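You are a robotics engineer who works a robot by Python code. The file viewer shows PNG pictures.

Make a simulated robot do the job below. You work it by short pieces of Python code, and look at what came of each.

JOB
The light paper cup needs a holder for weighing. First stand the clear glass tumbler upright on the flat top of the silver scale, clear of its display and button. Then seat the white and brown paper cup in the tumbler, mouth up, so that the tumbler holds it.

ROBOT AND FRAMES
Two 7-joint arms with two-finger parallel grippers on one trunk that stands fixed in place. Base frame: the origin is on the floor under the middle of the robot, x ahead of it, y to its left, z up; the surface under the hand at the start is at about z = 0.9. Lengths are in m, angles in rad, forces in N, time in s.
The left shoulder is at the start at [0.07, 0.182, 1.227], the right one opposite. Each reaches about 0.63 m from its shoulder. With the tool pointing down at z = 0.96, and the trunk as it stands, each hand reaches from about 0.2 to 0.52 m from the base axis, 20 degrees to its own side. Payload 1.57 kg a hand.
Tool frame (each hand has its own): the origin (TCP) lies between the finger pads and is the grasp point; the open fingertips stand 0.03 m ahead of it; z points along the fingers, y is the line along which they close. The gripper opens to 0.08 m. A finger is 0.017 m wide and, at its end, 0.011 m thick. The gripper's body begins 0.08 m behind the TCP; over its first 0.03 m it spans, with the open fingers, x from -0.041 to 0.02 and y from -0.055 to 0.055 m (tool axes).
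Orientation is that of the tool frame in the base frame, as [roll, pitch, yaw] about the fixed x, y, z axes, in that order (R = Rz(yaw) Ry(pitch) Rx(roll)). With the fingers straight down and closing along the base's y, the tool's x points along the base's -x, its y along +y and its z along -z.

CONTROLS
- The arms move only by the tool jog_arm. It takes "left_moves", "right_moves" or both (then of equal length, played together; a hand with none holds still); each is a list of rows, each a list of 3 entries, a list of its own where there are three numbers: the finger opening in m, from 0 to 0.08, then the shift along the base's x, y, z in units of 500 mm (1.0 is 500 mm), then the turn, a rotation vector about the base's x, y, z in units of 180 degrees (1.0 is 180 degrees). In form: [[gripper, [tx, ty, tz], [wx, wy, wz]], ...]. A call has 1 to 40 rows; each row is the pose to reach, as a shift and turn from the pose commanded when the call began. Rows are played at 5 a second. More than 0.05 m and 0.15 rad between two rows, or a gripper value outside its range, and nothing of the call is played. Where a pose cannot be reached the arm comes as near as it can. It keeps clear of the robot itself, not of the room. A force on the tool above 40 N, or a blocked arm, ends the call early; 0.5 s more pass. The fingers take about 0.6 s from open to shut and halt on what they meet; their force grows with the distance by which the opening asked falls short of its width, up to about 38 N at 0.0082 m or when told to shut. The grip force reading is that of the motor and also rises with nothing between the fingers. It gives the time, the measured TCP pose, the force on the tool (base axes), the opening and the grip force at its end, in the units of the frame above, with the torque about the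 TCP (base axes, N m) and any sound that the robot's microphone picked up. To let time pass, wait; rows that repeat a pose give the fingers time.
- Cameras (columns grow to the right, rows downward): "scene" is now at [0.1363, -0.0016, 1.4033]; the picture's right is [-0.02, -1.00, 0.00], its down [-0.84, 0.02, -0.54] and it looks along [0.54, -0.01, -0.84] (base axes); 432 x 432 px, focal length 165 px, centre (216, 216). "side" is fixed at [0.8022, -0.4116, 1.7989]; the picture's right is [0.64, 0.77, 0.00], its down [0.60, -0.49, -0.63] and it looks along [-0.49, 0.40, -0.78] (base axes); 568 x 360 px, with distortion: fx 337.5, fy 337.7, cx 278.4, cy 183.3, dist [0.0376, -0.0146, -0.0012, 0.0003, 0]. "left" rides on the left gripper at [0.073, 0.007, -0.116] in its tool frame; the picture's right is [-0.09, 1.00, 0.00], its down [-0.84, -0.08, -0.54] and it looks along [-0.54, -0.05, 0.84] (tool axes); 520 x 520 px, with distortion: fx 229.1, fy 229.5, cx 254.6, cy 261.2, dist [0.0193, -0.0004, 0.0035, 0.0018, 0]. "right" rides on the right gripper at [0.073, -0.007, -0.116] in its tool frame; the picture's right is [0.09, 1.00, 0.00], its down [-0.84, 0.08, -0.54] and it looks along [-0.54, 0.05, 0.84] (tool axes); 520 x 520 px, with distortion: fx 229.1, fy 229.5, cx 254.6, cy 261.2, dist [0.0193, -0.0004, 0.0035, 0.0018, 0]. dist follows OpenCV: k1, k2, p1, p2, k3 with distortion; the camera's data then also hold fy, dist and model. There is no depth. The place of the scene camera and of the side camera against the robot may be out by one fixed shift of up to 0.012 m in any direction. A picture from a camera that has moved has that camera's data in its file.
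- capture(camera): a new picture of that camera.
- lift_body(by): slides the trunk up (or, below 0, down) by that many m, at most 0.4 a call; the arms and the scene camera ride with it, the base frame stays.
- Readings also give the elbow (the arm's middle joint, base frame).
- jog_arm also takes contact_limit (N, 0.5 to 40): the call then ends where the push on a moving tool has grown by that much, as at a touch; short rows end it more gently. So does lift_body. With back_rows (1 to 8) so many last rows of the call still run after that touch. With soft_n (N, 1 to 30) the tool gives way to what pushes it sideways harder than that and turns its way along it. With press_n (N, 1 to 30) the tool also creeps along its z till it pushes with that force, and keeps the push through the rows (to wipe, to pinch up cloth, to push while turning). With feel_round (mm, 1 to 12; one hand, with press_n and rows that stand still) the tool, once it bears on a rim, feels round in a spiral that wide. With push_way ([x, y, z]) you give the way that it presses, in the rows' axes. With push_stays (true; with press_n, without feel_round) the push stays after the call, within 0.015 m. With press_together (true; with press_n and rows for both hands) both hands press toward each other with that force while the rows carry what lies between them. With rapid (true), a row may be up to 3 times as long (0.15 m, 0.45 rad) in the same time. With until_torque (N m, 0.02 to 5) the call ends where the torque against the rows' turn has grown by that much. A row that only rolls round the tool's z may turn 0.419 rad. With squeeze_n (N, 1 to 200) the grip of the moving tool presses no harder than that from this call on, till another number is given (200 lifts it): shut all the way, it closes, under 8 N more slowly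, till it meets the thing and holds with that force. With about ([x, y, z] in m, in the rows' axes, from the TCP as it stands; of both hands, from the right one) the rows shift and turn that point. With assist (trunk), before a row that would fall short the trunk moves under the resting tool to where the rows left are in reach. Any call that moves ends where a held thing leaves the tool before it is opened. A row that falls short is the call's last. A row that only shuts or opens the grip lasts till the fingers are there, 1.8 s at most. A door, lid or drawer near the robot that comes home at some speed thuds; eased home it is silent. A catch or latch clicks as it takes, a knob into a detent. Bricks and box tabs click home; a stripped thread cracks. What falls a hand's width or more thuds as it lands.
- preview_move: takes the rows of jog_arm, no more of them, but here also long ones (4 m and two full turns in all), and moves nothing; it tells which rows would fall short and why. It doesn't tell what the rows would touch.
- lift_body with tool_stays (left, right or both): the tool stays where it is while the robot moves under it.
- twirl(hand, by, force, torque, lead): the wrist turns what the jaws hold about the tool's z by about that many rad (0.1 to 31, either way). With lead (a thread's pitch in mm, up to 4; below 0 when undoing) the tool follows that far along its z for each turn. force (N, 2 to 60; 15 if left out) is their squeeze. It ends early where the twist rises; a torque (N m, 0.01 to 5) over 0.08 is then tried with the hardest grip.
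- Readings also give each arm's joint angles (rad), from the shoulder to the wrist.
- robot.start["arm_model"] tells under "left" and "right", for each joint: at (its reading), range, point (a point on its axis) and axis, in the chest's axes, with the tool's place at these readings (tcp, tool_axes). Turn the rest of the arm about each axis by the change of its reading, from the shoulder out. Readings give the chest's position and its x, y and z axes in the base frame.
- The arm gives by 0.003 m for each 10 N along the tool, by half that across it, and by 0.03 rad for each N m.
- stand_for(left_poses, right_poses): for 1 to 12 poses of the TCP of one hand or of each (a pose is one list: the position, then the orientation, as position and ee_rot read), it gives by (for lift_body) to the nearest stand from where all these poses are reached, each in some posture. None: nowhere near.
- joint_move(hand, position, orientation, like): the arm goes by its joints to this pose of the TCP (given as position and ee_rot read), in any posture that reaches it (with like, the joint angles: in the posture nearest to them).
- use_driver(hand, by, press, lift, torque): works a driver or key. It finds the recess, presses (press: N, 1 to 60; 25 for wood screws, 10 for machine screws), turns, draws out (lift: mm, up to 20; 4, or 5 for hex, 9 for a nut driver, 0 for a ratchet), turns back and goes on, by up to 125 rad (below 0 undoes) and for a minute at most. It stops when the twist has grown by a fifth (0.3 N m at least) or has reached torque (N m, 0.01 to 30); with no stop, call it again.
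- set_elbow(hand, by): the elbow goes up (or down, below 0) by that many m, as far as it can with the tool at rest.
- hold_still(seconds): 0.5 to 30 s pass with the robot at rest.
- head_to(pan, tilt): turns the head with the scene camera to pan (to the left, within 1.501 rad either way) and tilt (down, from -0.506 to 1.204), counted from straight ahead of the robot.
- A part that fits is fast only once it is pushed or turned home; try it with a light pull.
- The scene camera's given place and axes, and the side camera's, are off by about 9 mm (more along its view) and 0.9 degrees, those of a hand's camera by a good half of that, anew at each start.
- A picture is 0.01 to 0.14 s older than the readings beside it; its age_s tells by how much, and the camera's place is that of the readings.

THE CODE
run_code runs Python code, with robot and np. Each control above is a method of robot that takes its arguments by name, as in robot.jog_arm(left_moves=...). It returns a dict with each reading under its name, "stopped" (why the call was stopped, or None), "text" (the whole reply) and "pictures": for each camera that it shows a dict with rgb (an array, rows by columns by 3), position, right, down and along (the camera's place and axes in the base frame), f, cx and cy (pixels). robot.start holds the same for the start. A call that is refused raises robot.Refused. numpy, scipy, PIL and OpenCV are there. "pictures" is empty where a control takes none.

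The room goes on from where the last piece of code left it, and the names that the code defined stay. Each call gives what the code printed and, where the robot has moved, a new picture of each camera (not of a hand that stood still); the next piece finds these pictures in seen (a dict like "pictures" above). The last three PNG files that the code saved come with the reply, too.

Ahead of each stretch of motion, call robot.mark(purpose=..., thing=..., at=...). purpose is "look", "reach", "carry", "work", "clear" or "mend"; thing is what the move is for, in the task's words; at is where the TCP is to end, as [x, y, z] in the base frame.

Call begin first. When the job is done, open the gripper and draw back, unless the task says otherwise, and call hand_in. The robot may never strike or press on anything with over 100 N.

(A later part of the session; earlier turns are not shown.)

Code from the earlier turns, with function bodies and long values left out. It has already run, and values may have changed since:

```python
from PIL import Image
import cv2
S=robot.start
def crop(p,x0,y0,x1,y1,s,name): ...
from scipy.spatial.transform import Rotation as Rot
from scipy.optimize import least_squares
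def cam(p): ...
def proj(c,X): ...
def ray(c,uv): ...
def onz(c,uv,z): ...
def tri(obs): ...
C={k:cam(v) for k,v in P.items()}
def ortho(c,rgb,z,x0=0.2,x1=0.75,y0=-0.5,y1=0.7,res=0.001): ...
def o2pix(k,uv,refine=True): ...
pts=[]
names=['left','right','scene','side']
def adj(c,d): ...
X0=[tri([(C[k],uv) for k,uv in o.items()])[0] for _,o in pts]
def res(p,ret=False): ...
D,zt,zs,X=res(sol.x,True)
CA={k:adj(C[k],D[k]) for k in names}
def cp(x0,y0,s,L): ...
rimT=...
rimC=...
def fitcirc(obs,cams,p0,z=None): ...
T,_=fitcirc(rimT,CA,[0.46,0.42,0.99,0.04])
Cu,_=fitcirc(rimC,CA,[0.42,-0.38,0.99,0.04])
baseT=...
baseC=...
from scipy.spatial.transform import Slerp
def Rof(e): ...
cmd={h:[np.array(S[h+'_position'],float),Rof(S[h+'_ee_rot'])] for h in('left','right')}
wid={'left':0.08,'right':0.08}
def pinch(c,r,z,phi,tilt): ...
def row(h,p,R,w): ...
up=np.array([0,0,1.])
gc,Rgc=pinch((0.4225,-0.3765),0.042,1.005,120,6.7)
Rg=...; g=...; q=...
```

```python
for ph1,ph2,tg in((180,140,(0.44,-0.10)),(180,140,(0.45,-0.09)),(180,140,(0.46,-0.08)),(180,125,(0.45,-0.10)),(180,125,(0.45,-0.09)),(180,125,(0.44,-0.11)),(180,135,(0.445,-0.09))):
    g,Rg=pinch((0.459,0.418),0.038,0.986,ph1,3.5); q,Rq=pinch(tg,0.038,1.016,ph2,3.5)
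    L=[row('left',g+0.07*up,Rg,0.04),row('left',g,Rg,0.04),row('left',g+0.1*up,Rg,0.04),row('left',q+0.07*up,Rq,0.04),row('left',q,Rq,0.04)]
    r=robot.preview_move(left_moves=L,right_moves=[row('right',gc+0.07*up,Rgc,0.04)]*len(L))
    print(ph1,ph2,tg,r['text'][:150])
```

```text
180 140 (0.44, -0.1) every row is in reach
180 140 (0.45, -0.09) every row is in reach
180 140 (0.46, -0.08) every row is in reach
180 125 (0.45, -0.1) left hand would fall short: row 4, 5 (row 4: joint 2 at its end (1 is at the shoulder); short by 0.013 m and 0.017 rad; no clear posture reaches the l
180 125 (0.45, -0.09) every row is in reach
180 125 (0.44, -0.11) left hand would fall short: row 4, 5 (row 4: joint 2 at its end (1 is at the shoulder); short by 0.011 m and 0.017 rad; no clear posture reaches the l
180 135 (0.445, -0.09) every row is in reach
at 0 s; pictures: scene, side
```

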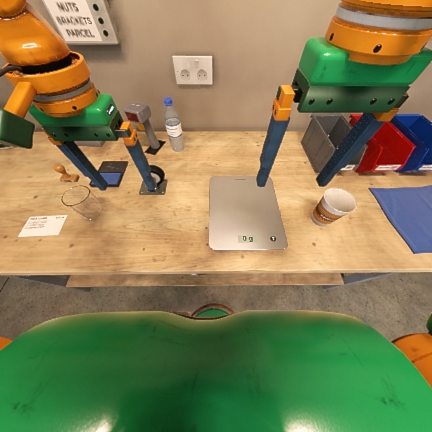

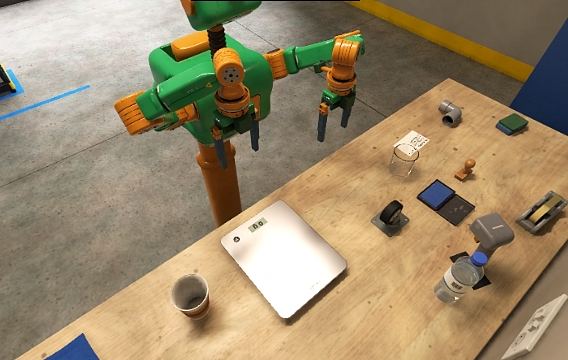

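```python
def ease(s): return 0.5-0.5*np.cos(np.pi*s)
def bez(ctrl,s):
    Q=[np.array(c,float) for c in ctrl]
    while len(Q)>1: Q=[(1-s)*a+s*b for a,b in zip(Q[:-1],Q[1:])]
    return Q[0]
def path(h,ctrl,R1,w1,n,rs=(0,1)):
    ctrl=[cmd[h][0]]+list(ctrl)
    ss=np.linspace(0,1,400); B=np.array([bez(ctrl,s) for s in ss])
    L=np.r_[0,np.cumsum(np.linalg.norm(np.diff(B,axis=0),axis=1))]; L=L/max(L[-1],1e-9)
    sl=Slerp([0,1],Rot.concatenate([cmd[h][1],R1])); rows=[]
    for i in range(1,n+1):
        e=ease(i/n); p=bez(ctrl,np.interp(e,L,ss)) if i<n else np.array(ctrl[-1])
        er=float(np.clip((e-rs[0])/(rs[1]-rs[0]),0,1))
        rows.append(row(h,p,sl(er),wid[h]+(w1-wid[h])*min(1,i/(0.6*n))))
    return rows,[np.array(ctrl[-1],float),R1],w1
def go(left=None,right=None,**kw):
    a={}
    if left: a['left_moves']=left[0]
    if right: a['right_moves']=right[0]
    r=robot.jog_arm(**a,**kw)
    for h,m in(('left',left),('right',right)):
        if m:
            cmd[h]=m[1] if not r['stopped'] else [np.array(r[h+'_position'],float),Rof(r[h+'_ee_rot'])]
            wid[h]=m[2]
    print(r['stopped']); print(r['text'])
    return r
gt,Rgt=pinch((0.459,0.418),0.038,0.986,180,3.5)
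ht=gt-0.065*Rgt.as_matrix()[:,2]; hc=gc-0.065*Rgc.as_matrix()[:,2]
ml=path('left',[ht+0.06*up,ht],Rgt,0.036,18); mr=path('right',[hc+0.07*up,hc],Rgc,0.036,18)
pv=robot.preview_move(left_moves=ml[0],right_moves=mr[0])['text']; print(pv)
if 'every row' in pv:
    robot.mark(purpose='reach',thing='clear glass tumbler',at=[float(a) for a in ht])
    r=go(ml,mr)
```

```text
every row is in reach
None
time_s: 4.8
left_position: [0.415, 0.4169, 1.051]
left_ee_rot: [-3.084, 0.0, -1.567]
left_contact_force: [0.0, 0.6, 0.3]
left_wrist_torque: [-0.02, -0.02, 0.01]
left_width: 0.0361
left_grasp_force: 0.1
left_joint angles: [1.775, 0.983, -1.798, 0.778, -1.44, 1.553, -1.784]
left_elbow: [0.2103, 0.354, 1.2508]
right_position: [0.3948, -0.333, 1.0686]
right_ee_rot: [-3.025, 0.001, -2.615]
right_contact_force: [-0.3, -0.4, 0.5]
right_wrist_torque: [-0.02, 0.04, 0.01]
right_width: 0.0354
right_grasp_force: 0.0
right_joint angles: [2.032, 1.073, -1.991, 1.485, 1.67, -1.557, -0.159]
right_elbow: [0.1838, -0.3651, 1.2752]
left joints allow a turn about the tool's z of: [1.222, -4.712]
right joints allow a turn about the tool's z of: [3.142, -2.793]
trunk travel left (down, up): [-0.864, 0.076]
chest position: [0.0031, 0.0006, 1.2267]
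chest axes: [[1.0, 0.0, -0.0026], [0.0, 1.0, -0.0004], [0.0026, 0.0004, 1.0]]
head pan, tilt: [-0.023, 1.004]
at 5 s; pictures: scene, right, left, side
```

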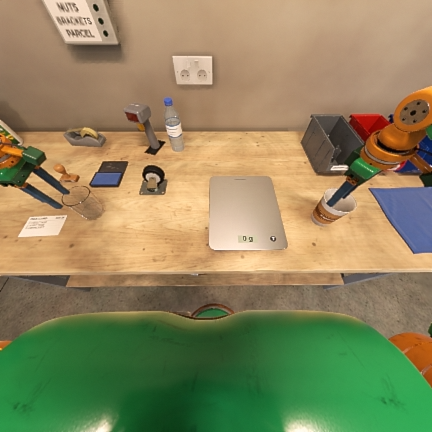

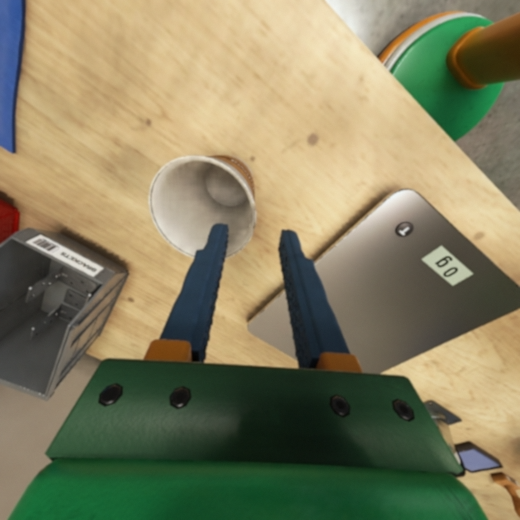

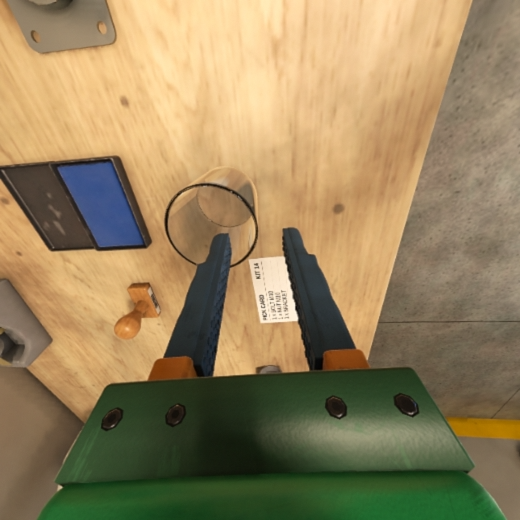

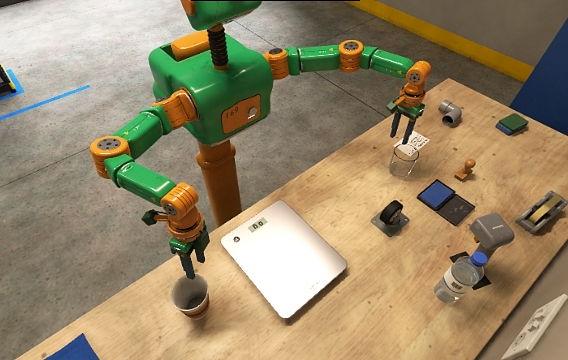

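```python
P1={k:dict(v) for k,v in seen.items()}; r1=r
def circ(c,rad,z,n=36):
    a=np.linspace(0,2*np.pi,n,endpoint=False); return np.c_[c[0]+rad*np.cos(a),c[1]+rad*np.sin(a),np.full(n,z)]
def over(p,c,curves,box,s,name):
    x0,y0,x1,y1=box
    im=np.array(Image.fromarray(p['rgb']).crop(box).resize(((x1-x0)*s,(y1-y0)*s),Image.BICUBIC))
    cols=[(255,0,0),(0,255,0),(0,0,255),(255,0,255),(0,255,255)]
    for cv,col in zip(curves,cols):
        for u,v in (proj(c,cv)-[x0,y0])*s: cv2.circle(im,(int(u),int(v)),2,col,-1)
    Image.fromarray(im).save(name)
def tips(r,h):
    R=Rof(r[h+'_ee_rot']); w=r[h+'_width']/2
    return np.array(r[h+'_position'])+R.apply([[x,s*y,0.03] for x in(-0.0085,0.0085) for y in(w,w+0.011) for s in(-1,1)])
C1={k:adj(cam(P1[k]),D[k]) for k in P1}
over(P1['left'],C1['left'],[circ(T,T[3],T[2]),circ(T,0.034,zt),tips(r,'left')],(150,150,320,290),6,'a.png')
over(P1['right'],C1['right'],[circ(Cu,Cu[3],Cu[2]),circ(Cu,0.0295,zt),tips(r,'right')],(140,135,320,275),6,'b.png')
over(P1['side'],C1['side'],[circ(T,T[3],T[2]),tips(r,'left')],(370,110,450,190),10,'c.png')
```

```text
at 5 s; pictures: a.png, b.png, c.png
```

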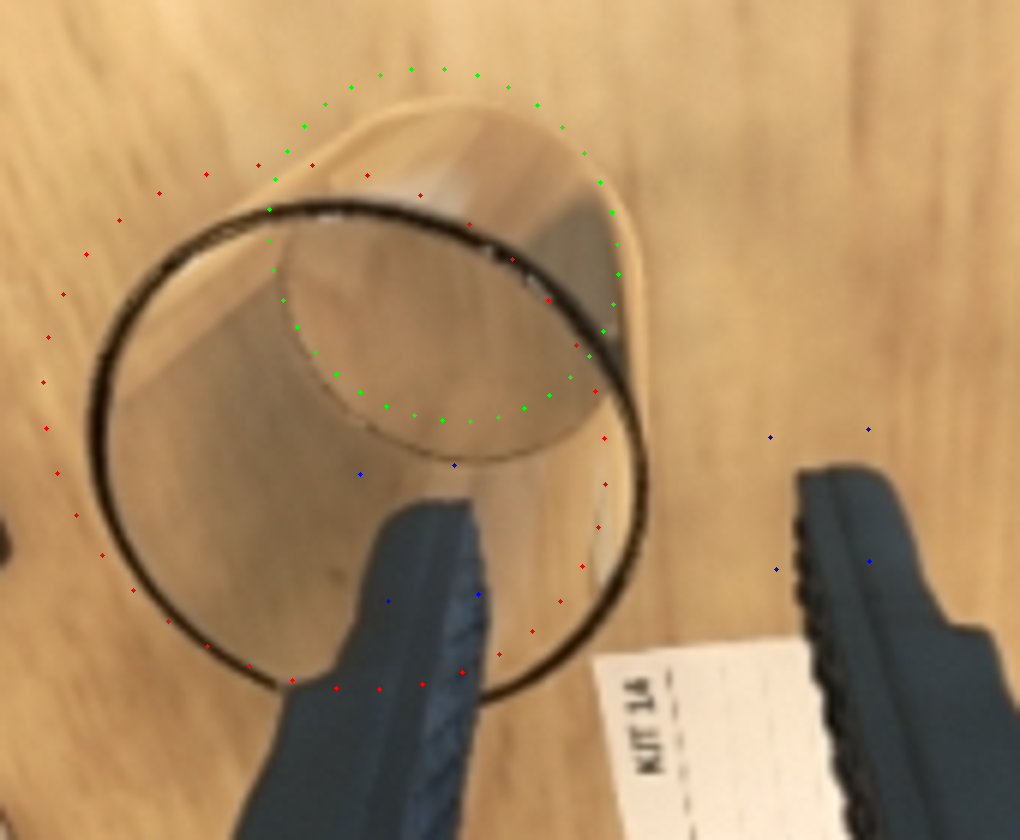

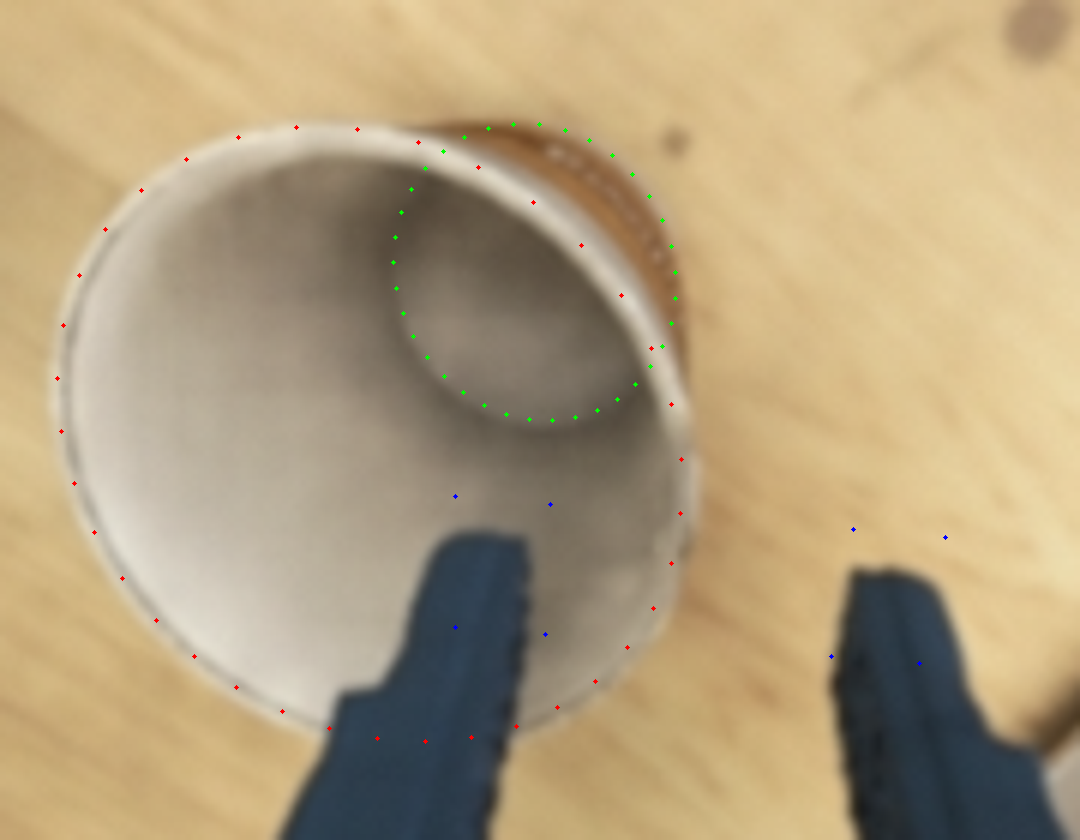

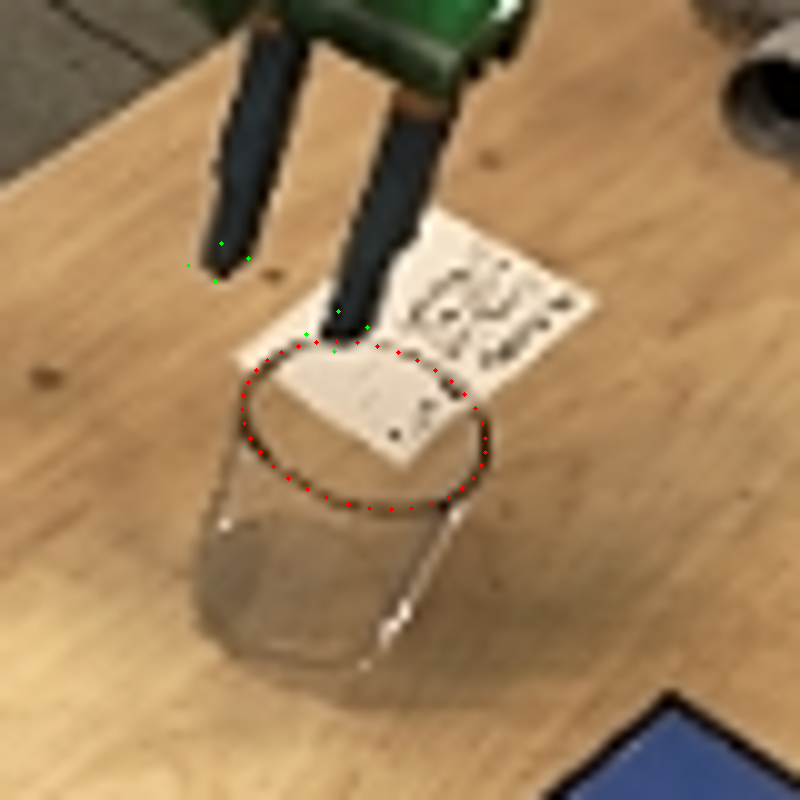

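```python
def dark(p,uv,r=5):
    g=cv2.GaussianBlur(p['rgb'].astype(float).mean(2),(0,0),0.8); u,v=uv
    for it in range(2):
        iu,iv=int(u),int(v); w=g[iv-r:iv+r+1,iu-r:iu+r+1]; w=np.clip(np.percentile(w,70)-w,0,None); w=np.clip(w-0.4*w.max(),0,None)
        yy,xx=np.mgrid[-r:r+1,-r:r+1]; u=iu+0.5+(w*xx).sum()/w.sum(); v=iv+0.5+(w*yy).sum()/w.sum()
    return np.array([u,v])
V={k:(k,C[k]) for k in names}; V['left1']=('left',cam(P1['left'])); V['right1']=('right',cam(P1['right']))
pts[0][1]['left1']=dark(P1['left'],(338.5,209),8); pts[4][1]['left1']=dark(P1['left'],(124.5,101.5),8)
pts[10][1]['left1']=np.array([150+594/6,150+656/6])
pts[3][1]['right1']=dark(P1['right'],(313,139.5),9); pts[9][1]['right1']=dark(P1['right'],(252.5,158.7),4)
pts[13][1]['right1']=np.array([404.7,228.8]); pts[14][1]['right1']=np.array([446,265.7])
rimT['left1']=cp(150,150,6,[(340,207),(420,220),(490,252),(580,330),(630,410),(641,490),(620,580),(570,650),(510,693),(250,672),(180,620),(120,530),(98,420),(115,335),(170,268),(250,220)])
rimC['right1']=cp(140,135,6,[(330,135),(430,148),(520,190),(600,260),(660,350),(690,470),(680,560),(630,655),(540,722),(300,718),(200,660),(120,570),(66,420),(80,290),(140,200),(230,148)])
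F=[('left1',r1,'left',-1,(150+470/6,150+500/6)),('left1',r1,'left',1,(150+797/6,150+470/6)),
   ('right1',r1,'right',-1,(140+527/6,135+537/6)),('right1',r1,'right',1,(140+853/6,135+569/6)),
   ('left',S,'left',-1,(198,237)),('left',S,'left',1,(314,226))]
def res2(p,ret=False):
    D={k:p[6*i:6*i+6] for i,k in enumerate(names)}
    zt,zs=p[24:26]; T=p[26:30];Cu=p[30:34]; fx,fz,fw=p[34:37]; X=p[37:].reshape(-1,3)
    cs={v:adj(c,D[k]) for v,(k,c) in V.items()}
    r=[]
    for k in names:
        s=0.55 if k in('left','right') else 1
        r+=list(D[k][:3]/(0.006*s))+list(D[k][3:]/(0.010*s))
    for (ty,o),x in zip(pts,X):
        for k,uv in o.items(): r+=list((proj(cs[k],x)[0]-uv)/0.6)
        if ty=='table': r.append((x[2]-zt)/0.0003)
        if ty=='scale': r.append((x[2]-zs)/0.0005)
    for ob,q in((rimT,T),(rimC,Cu)):
        for k,uv in ob.items():
            Q=onz(cs[k],uv,q[2]); r+=list((np.hypot(Q[:,0]-q[0],Q[:,1]-q[1])-q[3])/0.0012)
    for v,rr,h,s,uv in F:
        x=np.array(rr[h+'_position'])+Rof(rr[h+'_ee_rot']).apply([fx,s*(rr[h+'_width']/2+fw),fz])
        r+=list((proj(cs[v],x)[0]-uv)/0.7)
    r+=[(zt-0.9)/0.005,(fx-0.006)/0.002,(fz-0.03)/0.002,fw/0.001]
    if ret: return D,zt,zs,T,Cu,(fx,fz,fw),X
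    return np.array(r)
sol=least_squares(res2,np.r_[np.zeros(24),0.9,0.93,T,Cu,0.006,0.03,0,np.ravel(X0)],loss='soft_l1',f_scale=2,x_scale=0.01)
D,zt,zs,T,Cu,ff,X=res2(sol.x,True)
print(D,zt,zs,T,Cu,ff,sol.cost);print(np.round(sol.fun,1))
C1={k:adj(cam(P1[k]),D[k]) for k in P1}
print(fitcirc({'left':rimT['left1']},C1,T,z=T[2]),fitcirc({'right':rimC['right1']},C1,Cu,z=Cu[2]))
over(P1['left'],C1['left'],[circ(T,T[3],T[2]),circ(T,0.034,zt),tips(r,'left')],(150,150,320,290),6,'a.png')
```

```text
{'left': array([-0.0012, -0.003 , -0.0033,  0.0012,  0.0002,  0.0031]), 'right': array([ 0.0008,  0.    , -0.0023, -0.0025,  0.0017, -0.001 ]), 'scene': array([ 0.0101,  0.0055,  0.0032, -0.0207, -0.0076, -0.0134]), 'side': array([-0.0032, -0.0029,  0.001 ,  0.0031, -0.0003,  0.003 ])} 0.9008330690250589 0.9302377514680877 [0.4572 0.4218 0.9924 0.039 ] [ 0.4202 -0.3765  1.0116  0.0438] (np.float64(0.0065883117254302275), np.float64(0.030798075076828628), np.float64(0.0013604481476778515)) 59.332966722174206
[-0.4 -0.9 -1.   0.2  0.   0.6  0.3  0.  -0.7 -0.5  0.3 -0.2  1.7  0.9  0.5 -2.1 -0.8 -1.3 -0.5 -0.5  0.2  0.3 -0.   0.3  0.1 -0.5  0.7 -0.6  0.1
  0.1 -0.1  0.1  0.  -0.1 -0.3 -0.2  0.  -0.5 -0.4  0.2  0.1  0.  -0.1 -0.  -0.1  0.  -0.4 -0.1 -0.  -0.1  0.4  0.2 -0.   0.1 -0.3  0.1 -0.1 -0.1
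  0.5  0.4  0.1 -0.7  0.1  0.   0.2 -0.2 -0.1 -0.   0.1 -0.  -0.1 -0.  -1.2  0.7 -5.3  2.2  0.3 -3.  -0.   0.2 -0.2 -0.  -0.4 -0.   1.  -0.3  3.9
 -0.   0.1  0.9 -6.   0.1 -0.6 -0.9  0.5  0.1 -0.1 -0.4 -0.  -0.   0.3 -0.1 -0.2 -0.1  0.   0.1 -0.3  0.3 -0.6  0.1 -0.2 -0.  -0.1  0.1  0.  -0.2
 -0.   0.   0.1 -0.   0.9 -0.4 -0.4 -0.3 -0.5  0.5 -0.4  0.1 -0.5 -0.1  0.7 -0.2  0.3 -0.8  0.4 -0.  -0.4 -0.   0.7  1.1  0.3 -0.7 -0.1 -0.1  0.7
 -0.1  0.5 -0.3 -0.1  0.8 -0.4 -1.  -0.5 -0.2 -0.3  0.1 -0.2  0.3  0.2  0.4 -0.4 -1.1 -0.2  0.6  0.4  1.   1.8  0.3 -0.5  0.8  1.5  0.7 -0.6 -1.
  0.3  0.7 -0.7  0.8  0.3  0.9  0.2 -0.9 -0.2  0.9  0.4  0.  -0.  -0.2 -0.3  0.2 -0.3 -0.6 -0.5  0.  -0.3 -0.3 -0.7 -0.7 -0.2 -0.5 -0.1 -0.1 -0.1
  0.8  0.4 -0.  -1.1 -0.7  0.5  0.3 -0.   0.  -0.5 -0.8 -0.5 -0.9 -0.  -0.4 -0.4 -0.3  0.2  0.2  0.4 -0.6 -0.9 -0.7  0.4  0.4 -0.1  0.5  0.7  0.4
 -0.2 -0.5  0.   0.5  0.6  0.3  0.  -0.9 -0.3  0.   0.2  0.2  0.3  0.2  0.1  0.1  0.1  0.1  0.4  0.4  0.3  0.4  0.3  0.   0.3 -0.6  0.8 -0.4  1.1
  0.5 -0.6 -0.7 -1.1  0.1 -0.3  1.3  0.2  0.3  0.4  1.4]
(array([0.4571, 0.4216, 0.9924, 0.0387]), np.float64(0.00027549631210794113)) (array([ 0.4203, -0.3766,  1.0116,  0.044 ]), np.float64(0.000191584123348288))
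at 5 s; pictures: a.png
```

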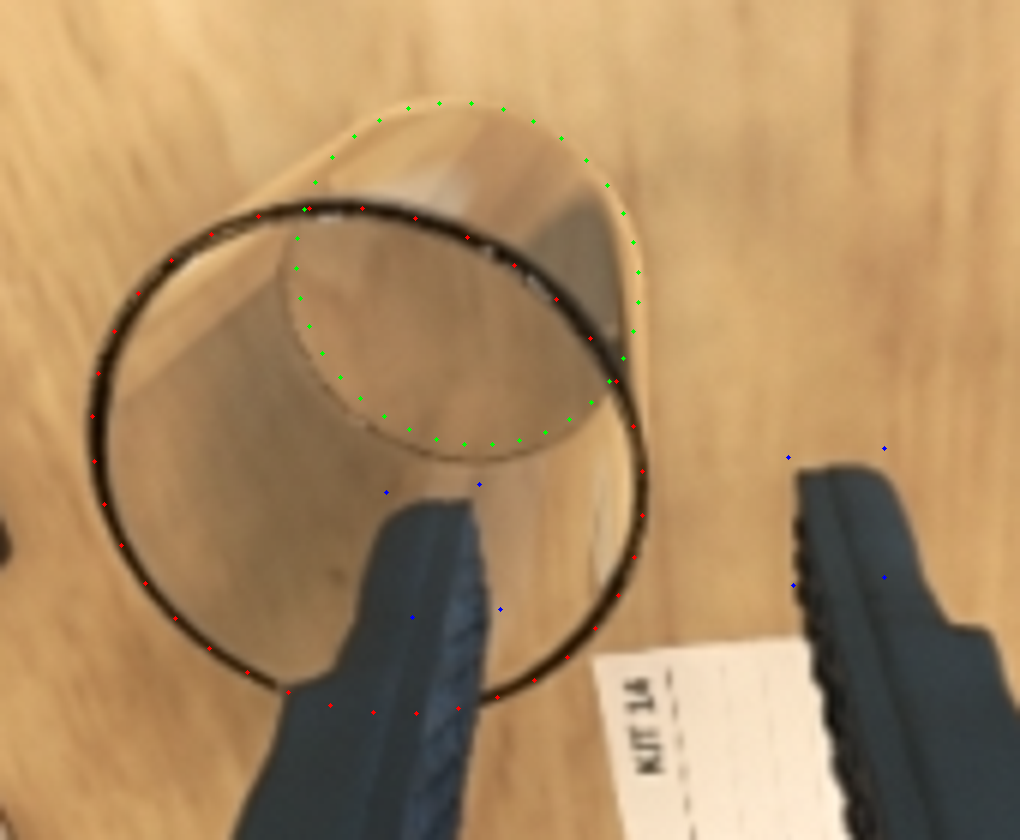

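```python
def sync(r,h): cmd[h]=[np.array(r[h+'_position'],float),Rof(r[h+'_ee_rot'])]
sync(r1,'left')
gt,Rgt=pinch((0.4571,0.4217),0.0378,0.986,180,3.6)
m=path('left',[gt],Rgt,0.030,6)
m=(m[0]+[row('left',gt,Rgt,0.0)],m[1],0.0)
robot.mark(purpose='reach',thing='clear glass tumbler',at=[float(a) for a in gt])
r=go(m,squeeze_n=22)
```

```text
None
time_s: 8.0
left_position: [0.4173, 0.4213, 0.9864]
left_ee_rot: [-3.078, 0.001, -1.57]
left_contact_force: [-1.3, 1.2, 1.7]
left_wrist_torque: [0.09, 0.13, -0.01]
left_width: 0.0046
left_grasp_force: 23.4
left_joint angles: [1.56, 0.946, -1.778, 0.686, -1.391, 1.365, -1.847]
left_elbow: [0.2138, 0.3481, 1.2236]
right_position: [0.3951, -0.3328, 1.0684]
right_ee_rot: [-3.027, 0.001, -2.614]
right_contact_force: [-0.4, 0.2, 0.6]
right_wrist_torque: [0.04, -0.01, 0.01]
right_width: 0.0354
right_grasp_force: 0.1
right_joint angles: [2.028, 1.07, -1.991, 1.48, 1.672, -1.557, -0.161]
right_elbow: [0.183, -0.3634, 1.2709]
left joints allow a turn about the tool's z of: [1.047, -4.887]
trunk travel left (down, up): [-0.864, 0.076]
chest position: [0.0026, 0.0007, 1.2267]
chest axes: [[1.0, 0.0001, -0.0022], [-0.0001, 1.0, -0.0004], [0.0022, 0.0004, 1.0]]
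head pan, tilt: [-0.023, 1.004]
at 8 s; pictures: scene, left, side
```

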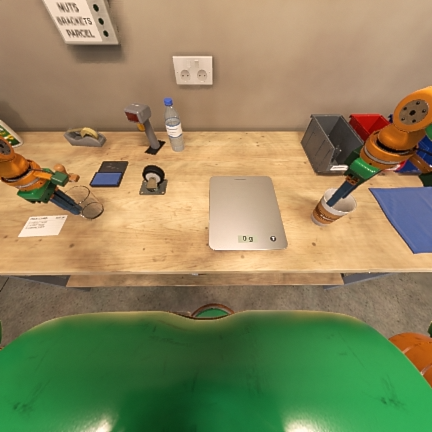

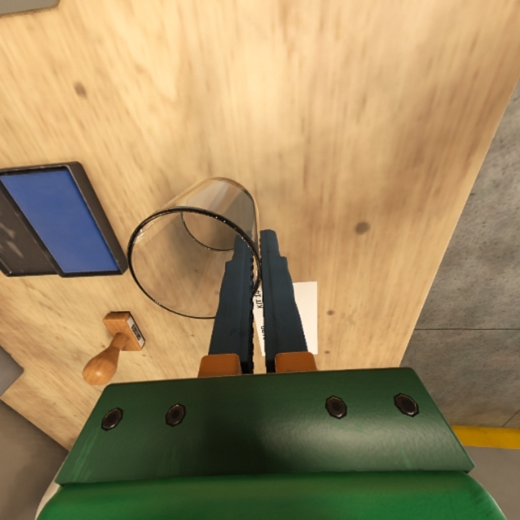

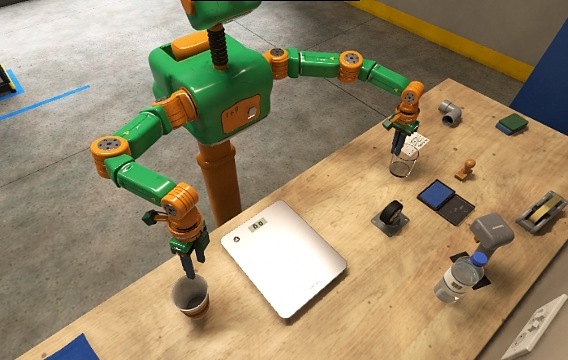

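```python
P2={k:dict(v) for k,v in seen.items()}; r2=r
C2={k:adj(cam(P2[k]),D[k]) for k in P2}
over(P2['left'],C2['left'],[circ(T,0.0387,T[2]),circ(T,0.034,zt),tips(r,'left')],(115,165,305,335),5,'a.png')
over(P2['side'],C2['side'],[circ(T,0.0387,T[2]),circ(T,0.034,zt)],(370,120,450,200),10,'b.png')
over(P2['scene'],C2['scene'],[circ(T,0.0387,T[2]),circ(T,0.034,zt)],(45,165,125,245),10,'c.png')
print(tri([(C2['scene'],np.array([153,166.])),(C2['side'],np.array([396,207.]))]))
```

```text
(array([0.5776, 0.2046, 1.0023]), [array([-0.8, -0.4]), array([-0.7,  0.6])])
at 8 s; pictures: a.png, b.png, c.png
```

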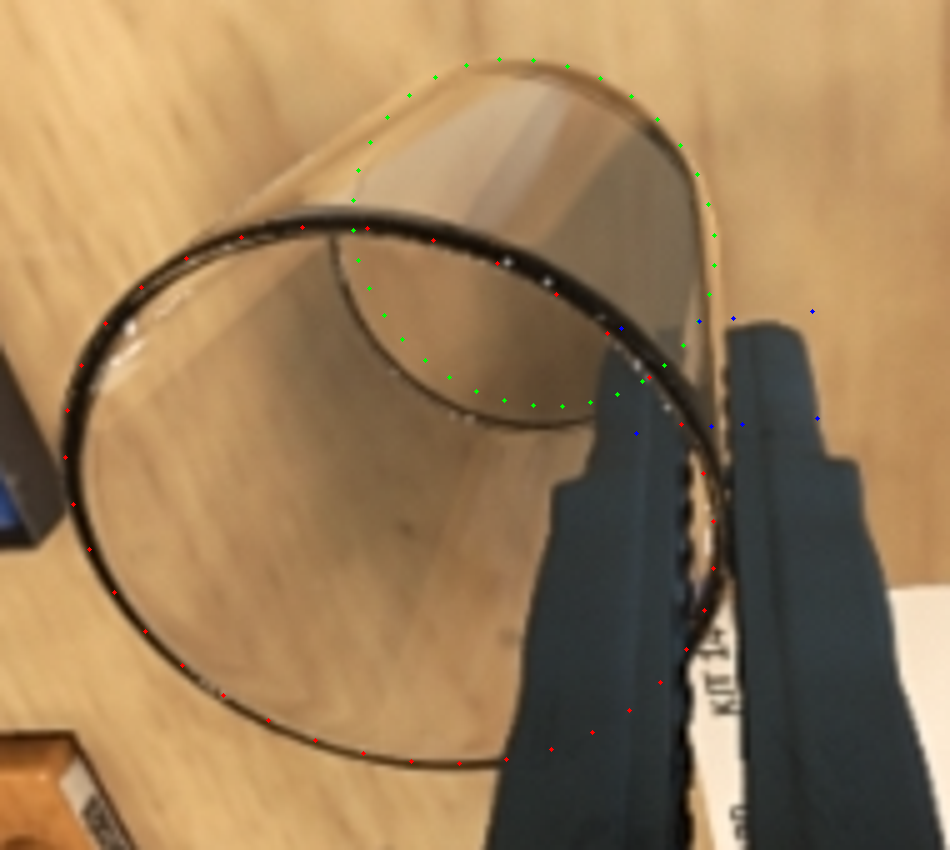

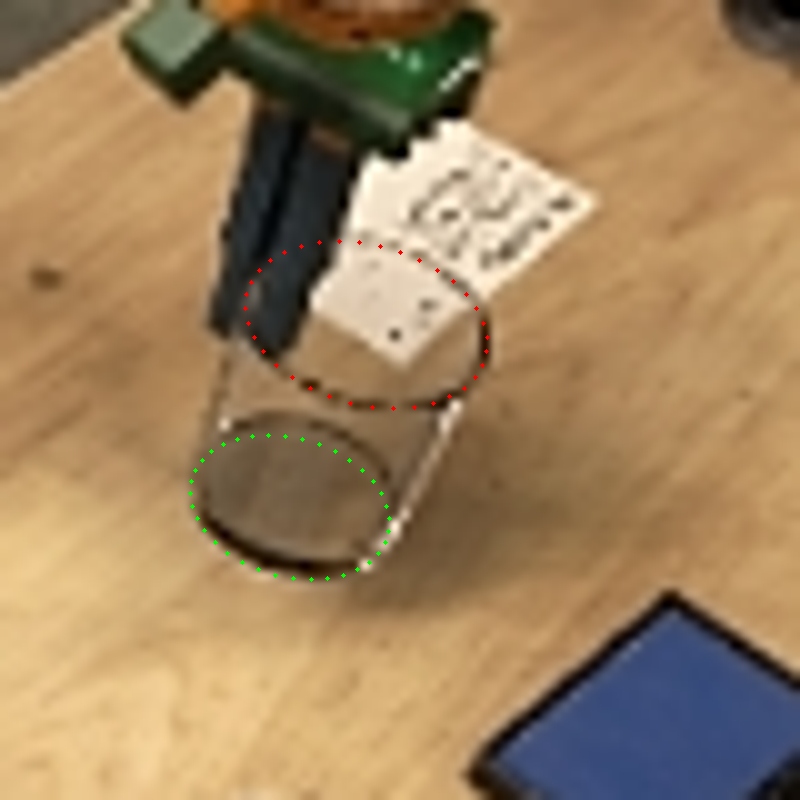

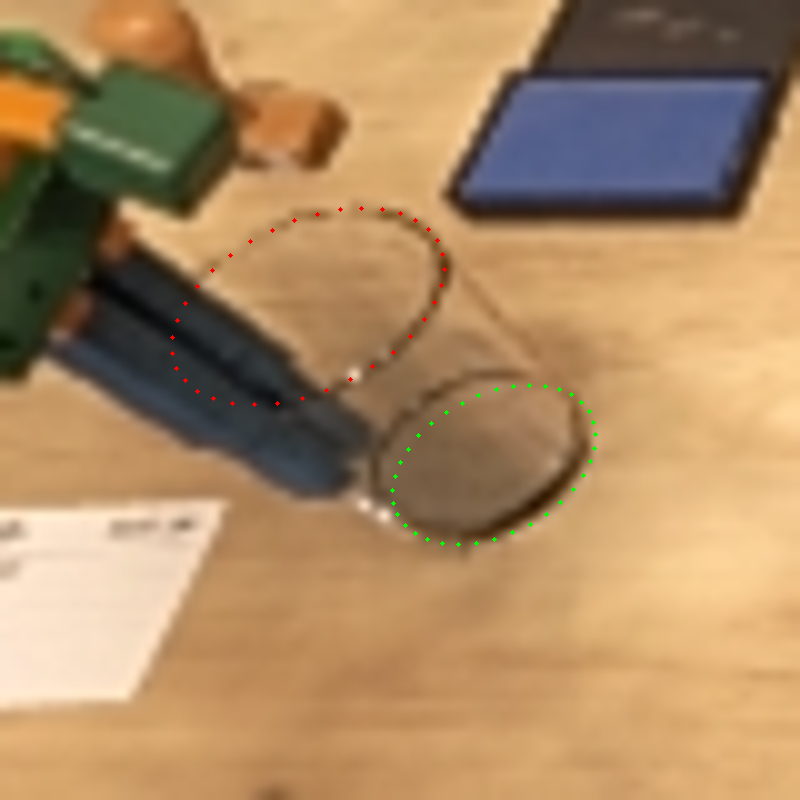

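```python
TG=(0.443,-0.092)
qt,Rqt=pinch(TG,0.0378,0.986+(zs-zt),140,3.6)
m=path('left',[gt+0.11*up,qt+0.09*up,qt+0.015*up],Rqt,0.0,22,rs=(0.08,0.95))
pv=robot.preview_move(left_moves=m[0])['text']; print(pv)
if 'every row' in pv:
    robot.mark(purpose='carry',thing='clear glass tumbler',at=[float(a) for a in qt])
    r=go(m)
```

```text
every row is in reach
stopped in row 9 (left hand): the held thing left the tool; the commanded pose is now the measured one
time_s: 10.3
left_position: [0.4177, 0.2799, 1.0653]
left_ee_rot: [-3.079, 0.004, -1.764]
left_contact_force: [0.0, 1.1, -0.2]
left_wrist_torque: [-0.01, 0.01, -0.05]
left_width: 0.0
left_grasp_force: 29.4
left_joint angles: [1.874, 0.955, -1.815, 1.407, -1.419, 1.543, -1.33]
left_elbow: [0.211, 0.3446, 1.267]
right_position: [0.3956, -0.3333, 1.0693]
right_ee_rot: [-3.027, 0.001, -2.614]
right_contact_force: [-0.2, 0.7, -1.0]
right_wrist_torque: [-0.01, 0.0, 0.0]
right_width: 0.0354
right_grasp_force: 0.1
right_joint angles: [2.03, 1.07, -1.991, 1.48, 1.672, -1.559, -0.161]
right_elbow: [0.183, -0.3634, 1.2709]
left joints allow a turn about the tool's z of: [1.571, -4.363]
trunk travel left (down, up): [-0.864, 0.076]
chest position: [0.0035, 0.0003, 1.2261]
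chest axes: [[1.0, 0.0, -0.0029], [0.0, 1.0, -0.0001], [0.0029, 0.0001, 1.0]]
head pan, tilt: [-0.023, 1.004]
stopped in row 9 (left hand): the held thing left the tool; the commanded pose is now the measured one
at 10 s; pictures: scene, left, side
```

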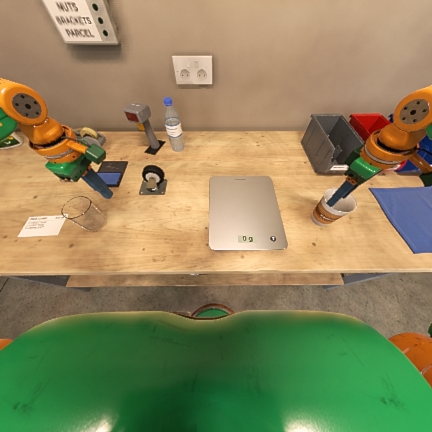

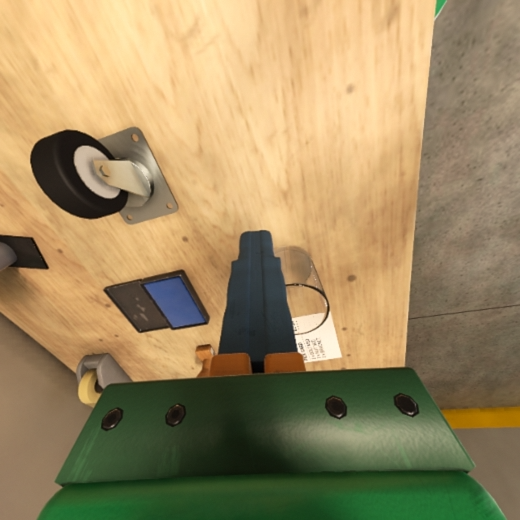

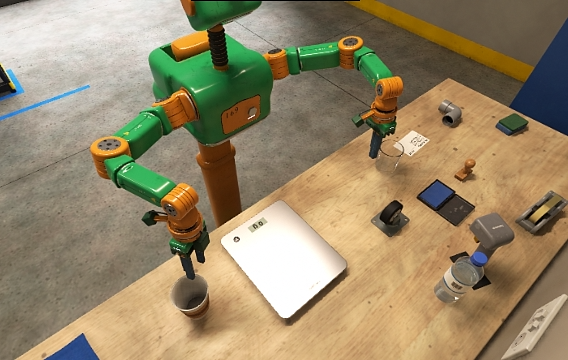

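```python
P3={k:dict(v) for k,v in seen.items()}; r3=r
C3={k:adj(cam(P3[k]),D[k]) for k in P3}
crop(P3['left'],255,235,355,345,8,'a.png')
crop(P3['side'],355,120,435,200,10,'b.png')
crop(P3['scene'],45,170,125,250,10,'c.png')
for rw in m[0][:10]: print(np.array(rw[1])*0.5)
```

```text
[-0.     -0.0001  0.0027]
[-0.     -0.0016  0.0107]
[-0.0001 -0.0076  0.0227]
[-0.0002 -0.0202  0.0359]
[-0.0004 -0.0394  0.0484]
[-0.0007 -0.0641  0.0595]
[-0.001  -0.0933  0.069 ]
[-0.0014 -0.1259  0.0769]
[-0.0017 -0.1613  0.0832]
[-0.0021 -0.1984  0.0879]
at 10 s; pictures: a.png, b.png, c.png
```

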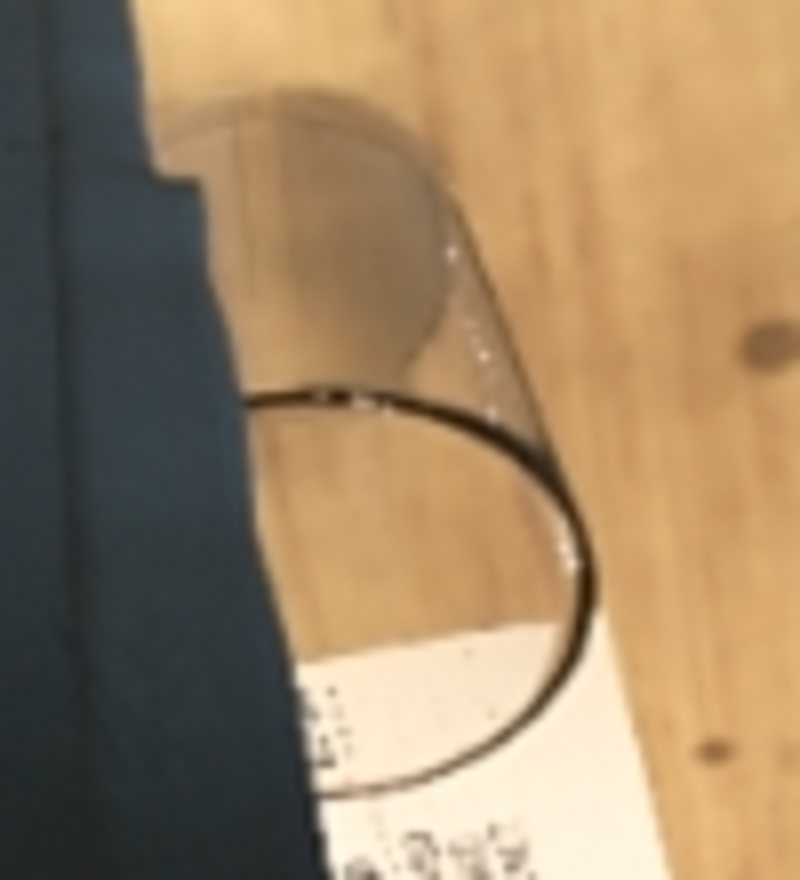

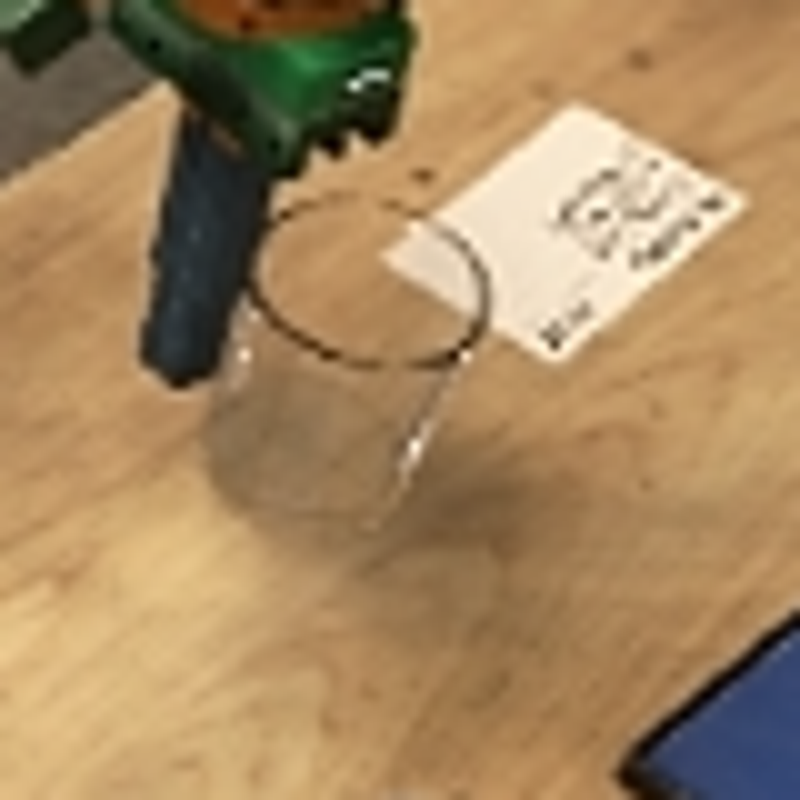

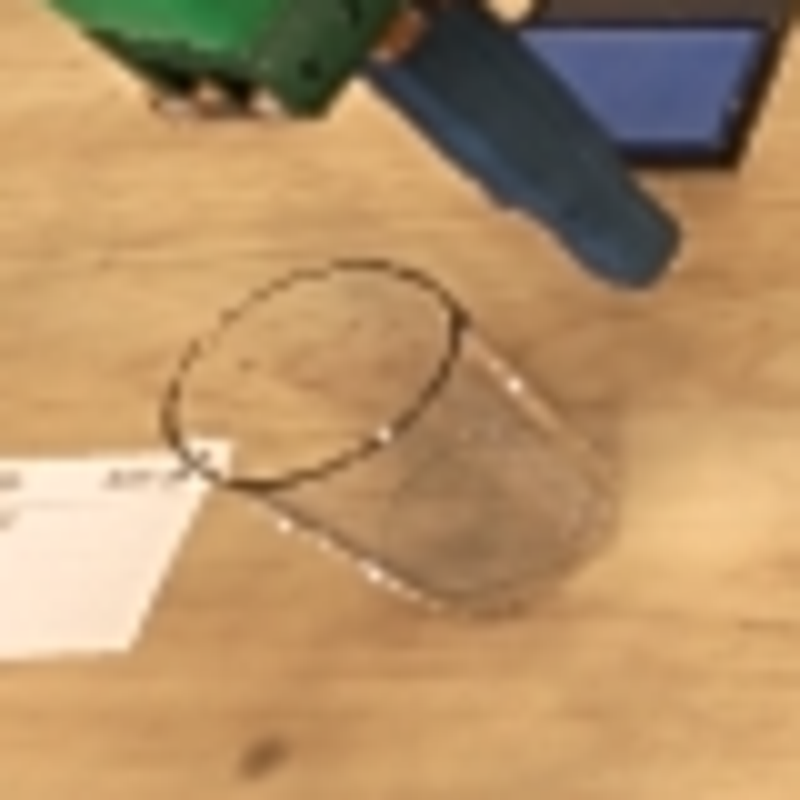

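```python
P3={k:robot.capture(camera=k)['pictures'][k] for k in('left','side','scene')}
C3={k:adj(cam(P3[k]),D[k]) for k in P3}
rim3={'left':cp(255,235,8,[(250,402),(320,396),(400,402),(480,432),(545,480),(582,545),(587,610),(560,682),(500,745),(420,783),(330,797)]),
'side':cp(355,120,10,[(250,270),(275,215),(330,197),(400,203),(470,250),(490,300),(470,345),(400,366),(330,355),(280,322)]),
'scene':cp(45,170,10,[(168,420),(190,355),(260,293),(360,263),(425,280),(460,325),(440,380),(385,435),(320,470),(250,487),(195,470)])}
T3,sd=fitcirc(rim3,C3,[0.41,0.39,0.99,0.039]); print(T3,sd)
for k in rim3: print(k,fitcirc({k:rim3[k]},C3,T3,z=T[2]))
for k,box,s,n in(('left',(255,235,355,345),8,'a.png'),('side',(355,120,435,200),10,'b.png'),('scene',(45,170,125,250),10,'c.png')):
    over(P3[k],C3[k],[circ(T3,0.0387,T[2]),circ(T3,0.034,zt)],box,s,n)
```

```text
[0.4137 0.4006 0.9924 0.0395] 0.0009679855037831602
left (array([0.4144, 0.3996, 0.9921, 0.0393]), np.float64(0.00030970060904405796))
side (array([0.4131, 0.4015, 0.9946, 0.04  ]), np.float64(0.0007081479420940173))
scene (array([0.4134, 0.4008, 0.9924, 0.0395]), np.float64(0.0006814387290314575))
at 10 s; pictures: a.png, b.png, c.png
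```

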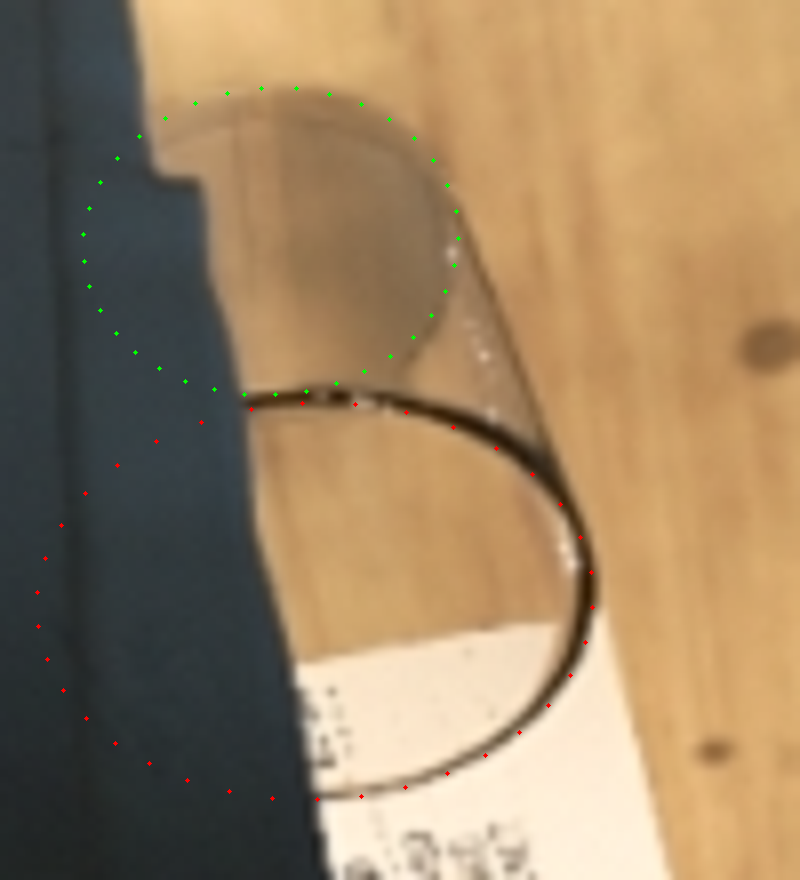

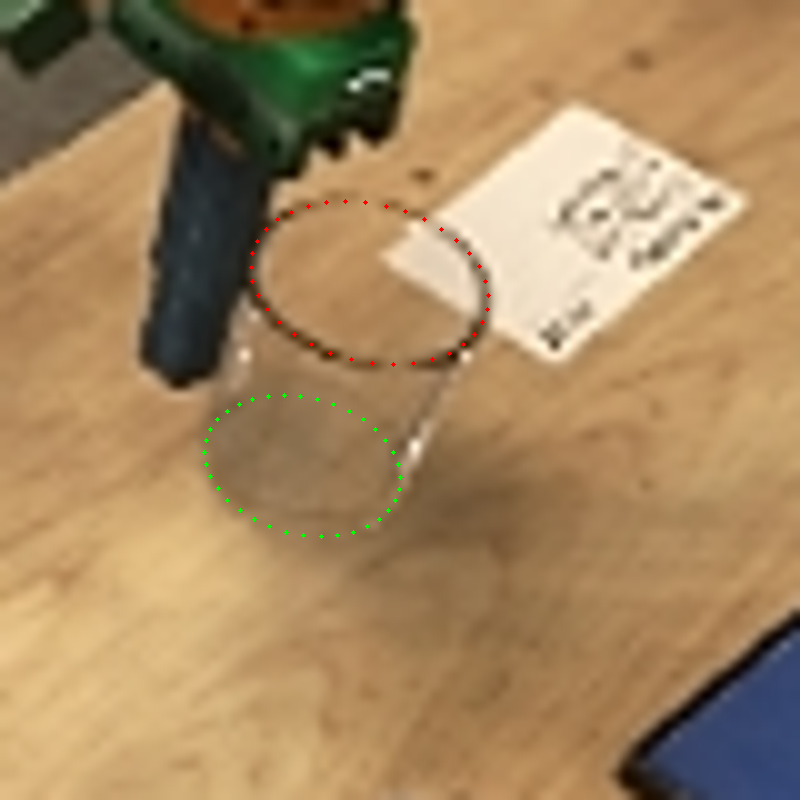

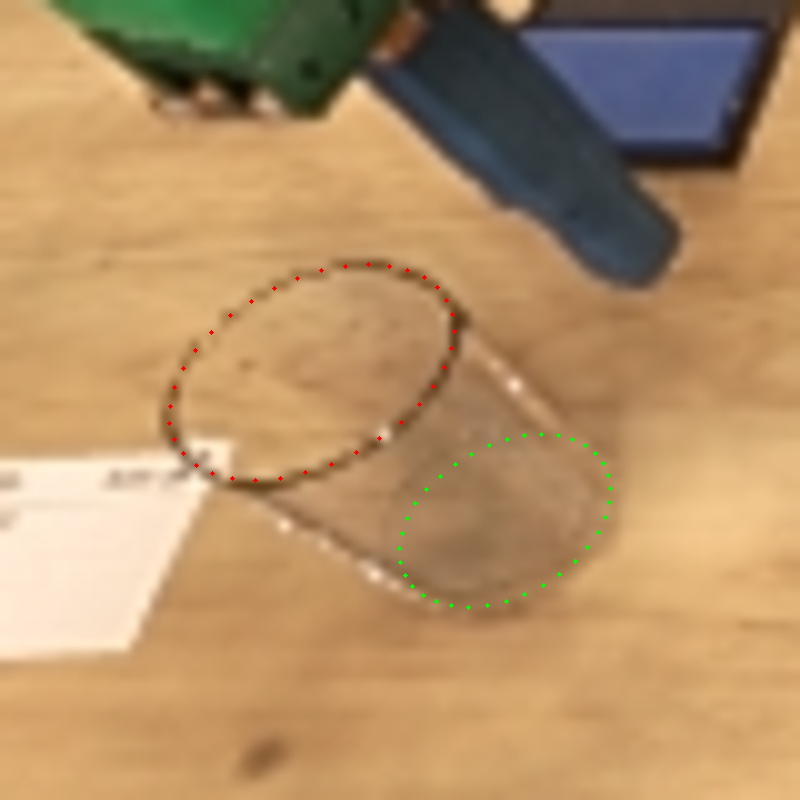

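```python
def sidegrip(c,z,al,pitch=45,back=0.009):
    al=np.radians(al);p=np.radians(pitch); f=np.array([np.cos(al),np.sin(al),0])
    zz=f*np.sin(p)-up*np.cos(p); yy=np.array([-f[1],f[0],0]); xx=np.cross(yy,zz)
    return np.array([c[0],c[1],z])-back*f,Rot.from_matrix(np.c_[xx,yy,zz])
Tc=(0.414,0.400)
for a1,a2,tg in((40,-35,(0.455,-0.11)),(40,-45,(0.455,-0.11)),(30,-25,(0.455,-0.11)),(30,-55,(0.455,-0.11))):
    g,Rg=sidegrip(Tc,zt+0.047,a1); q,Rq=sidegrip(tg,zs+0.047,a2); d=Rg.as_matrix()[:,2]; dq=Rq.as_matrix()[:,2]
    L=[row('left',g-0.11*d,Rg,0.08),row('left',g,Rg,0.08),row('left',g+0.08*up,Rg,0.08),row('left',q+0.05*up,Rq,0.08),row('left',q,Rq,0.08),row('left',q-0.08*dq,Rq,0.08)]
    print(a1,a2,robot.preview_move(left_moves=L)['text'])
```

```text
40 -35 every row is in reach
40 -45 every row is in reach
30 -25 every row is in reach
30 -55 every row is in reach
at 10 s; pictures: scene, side
```

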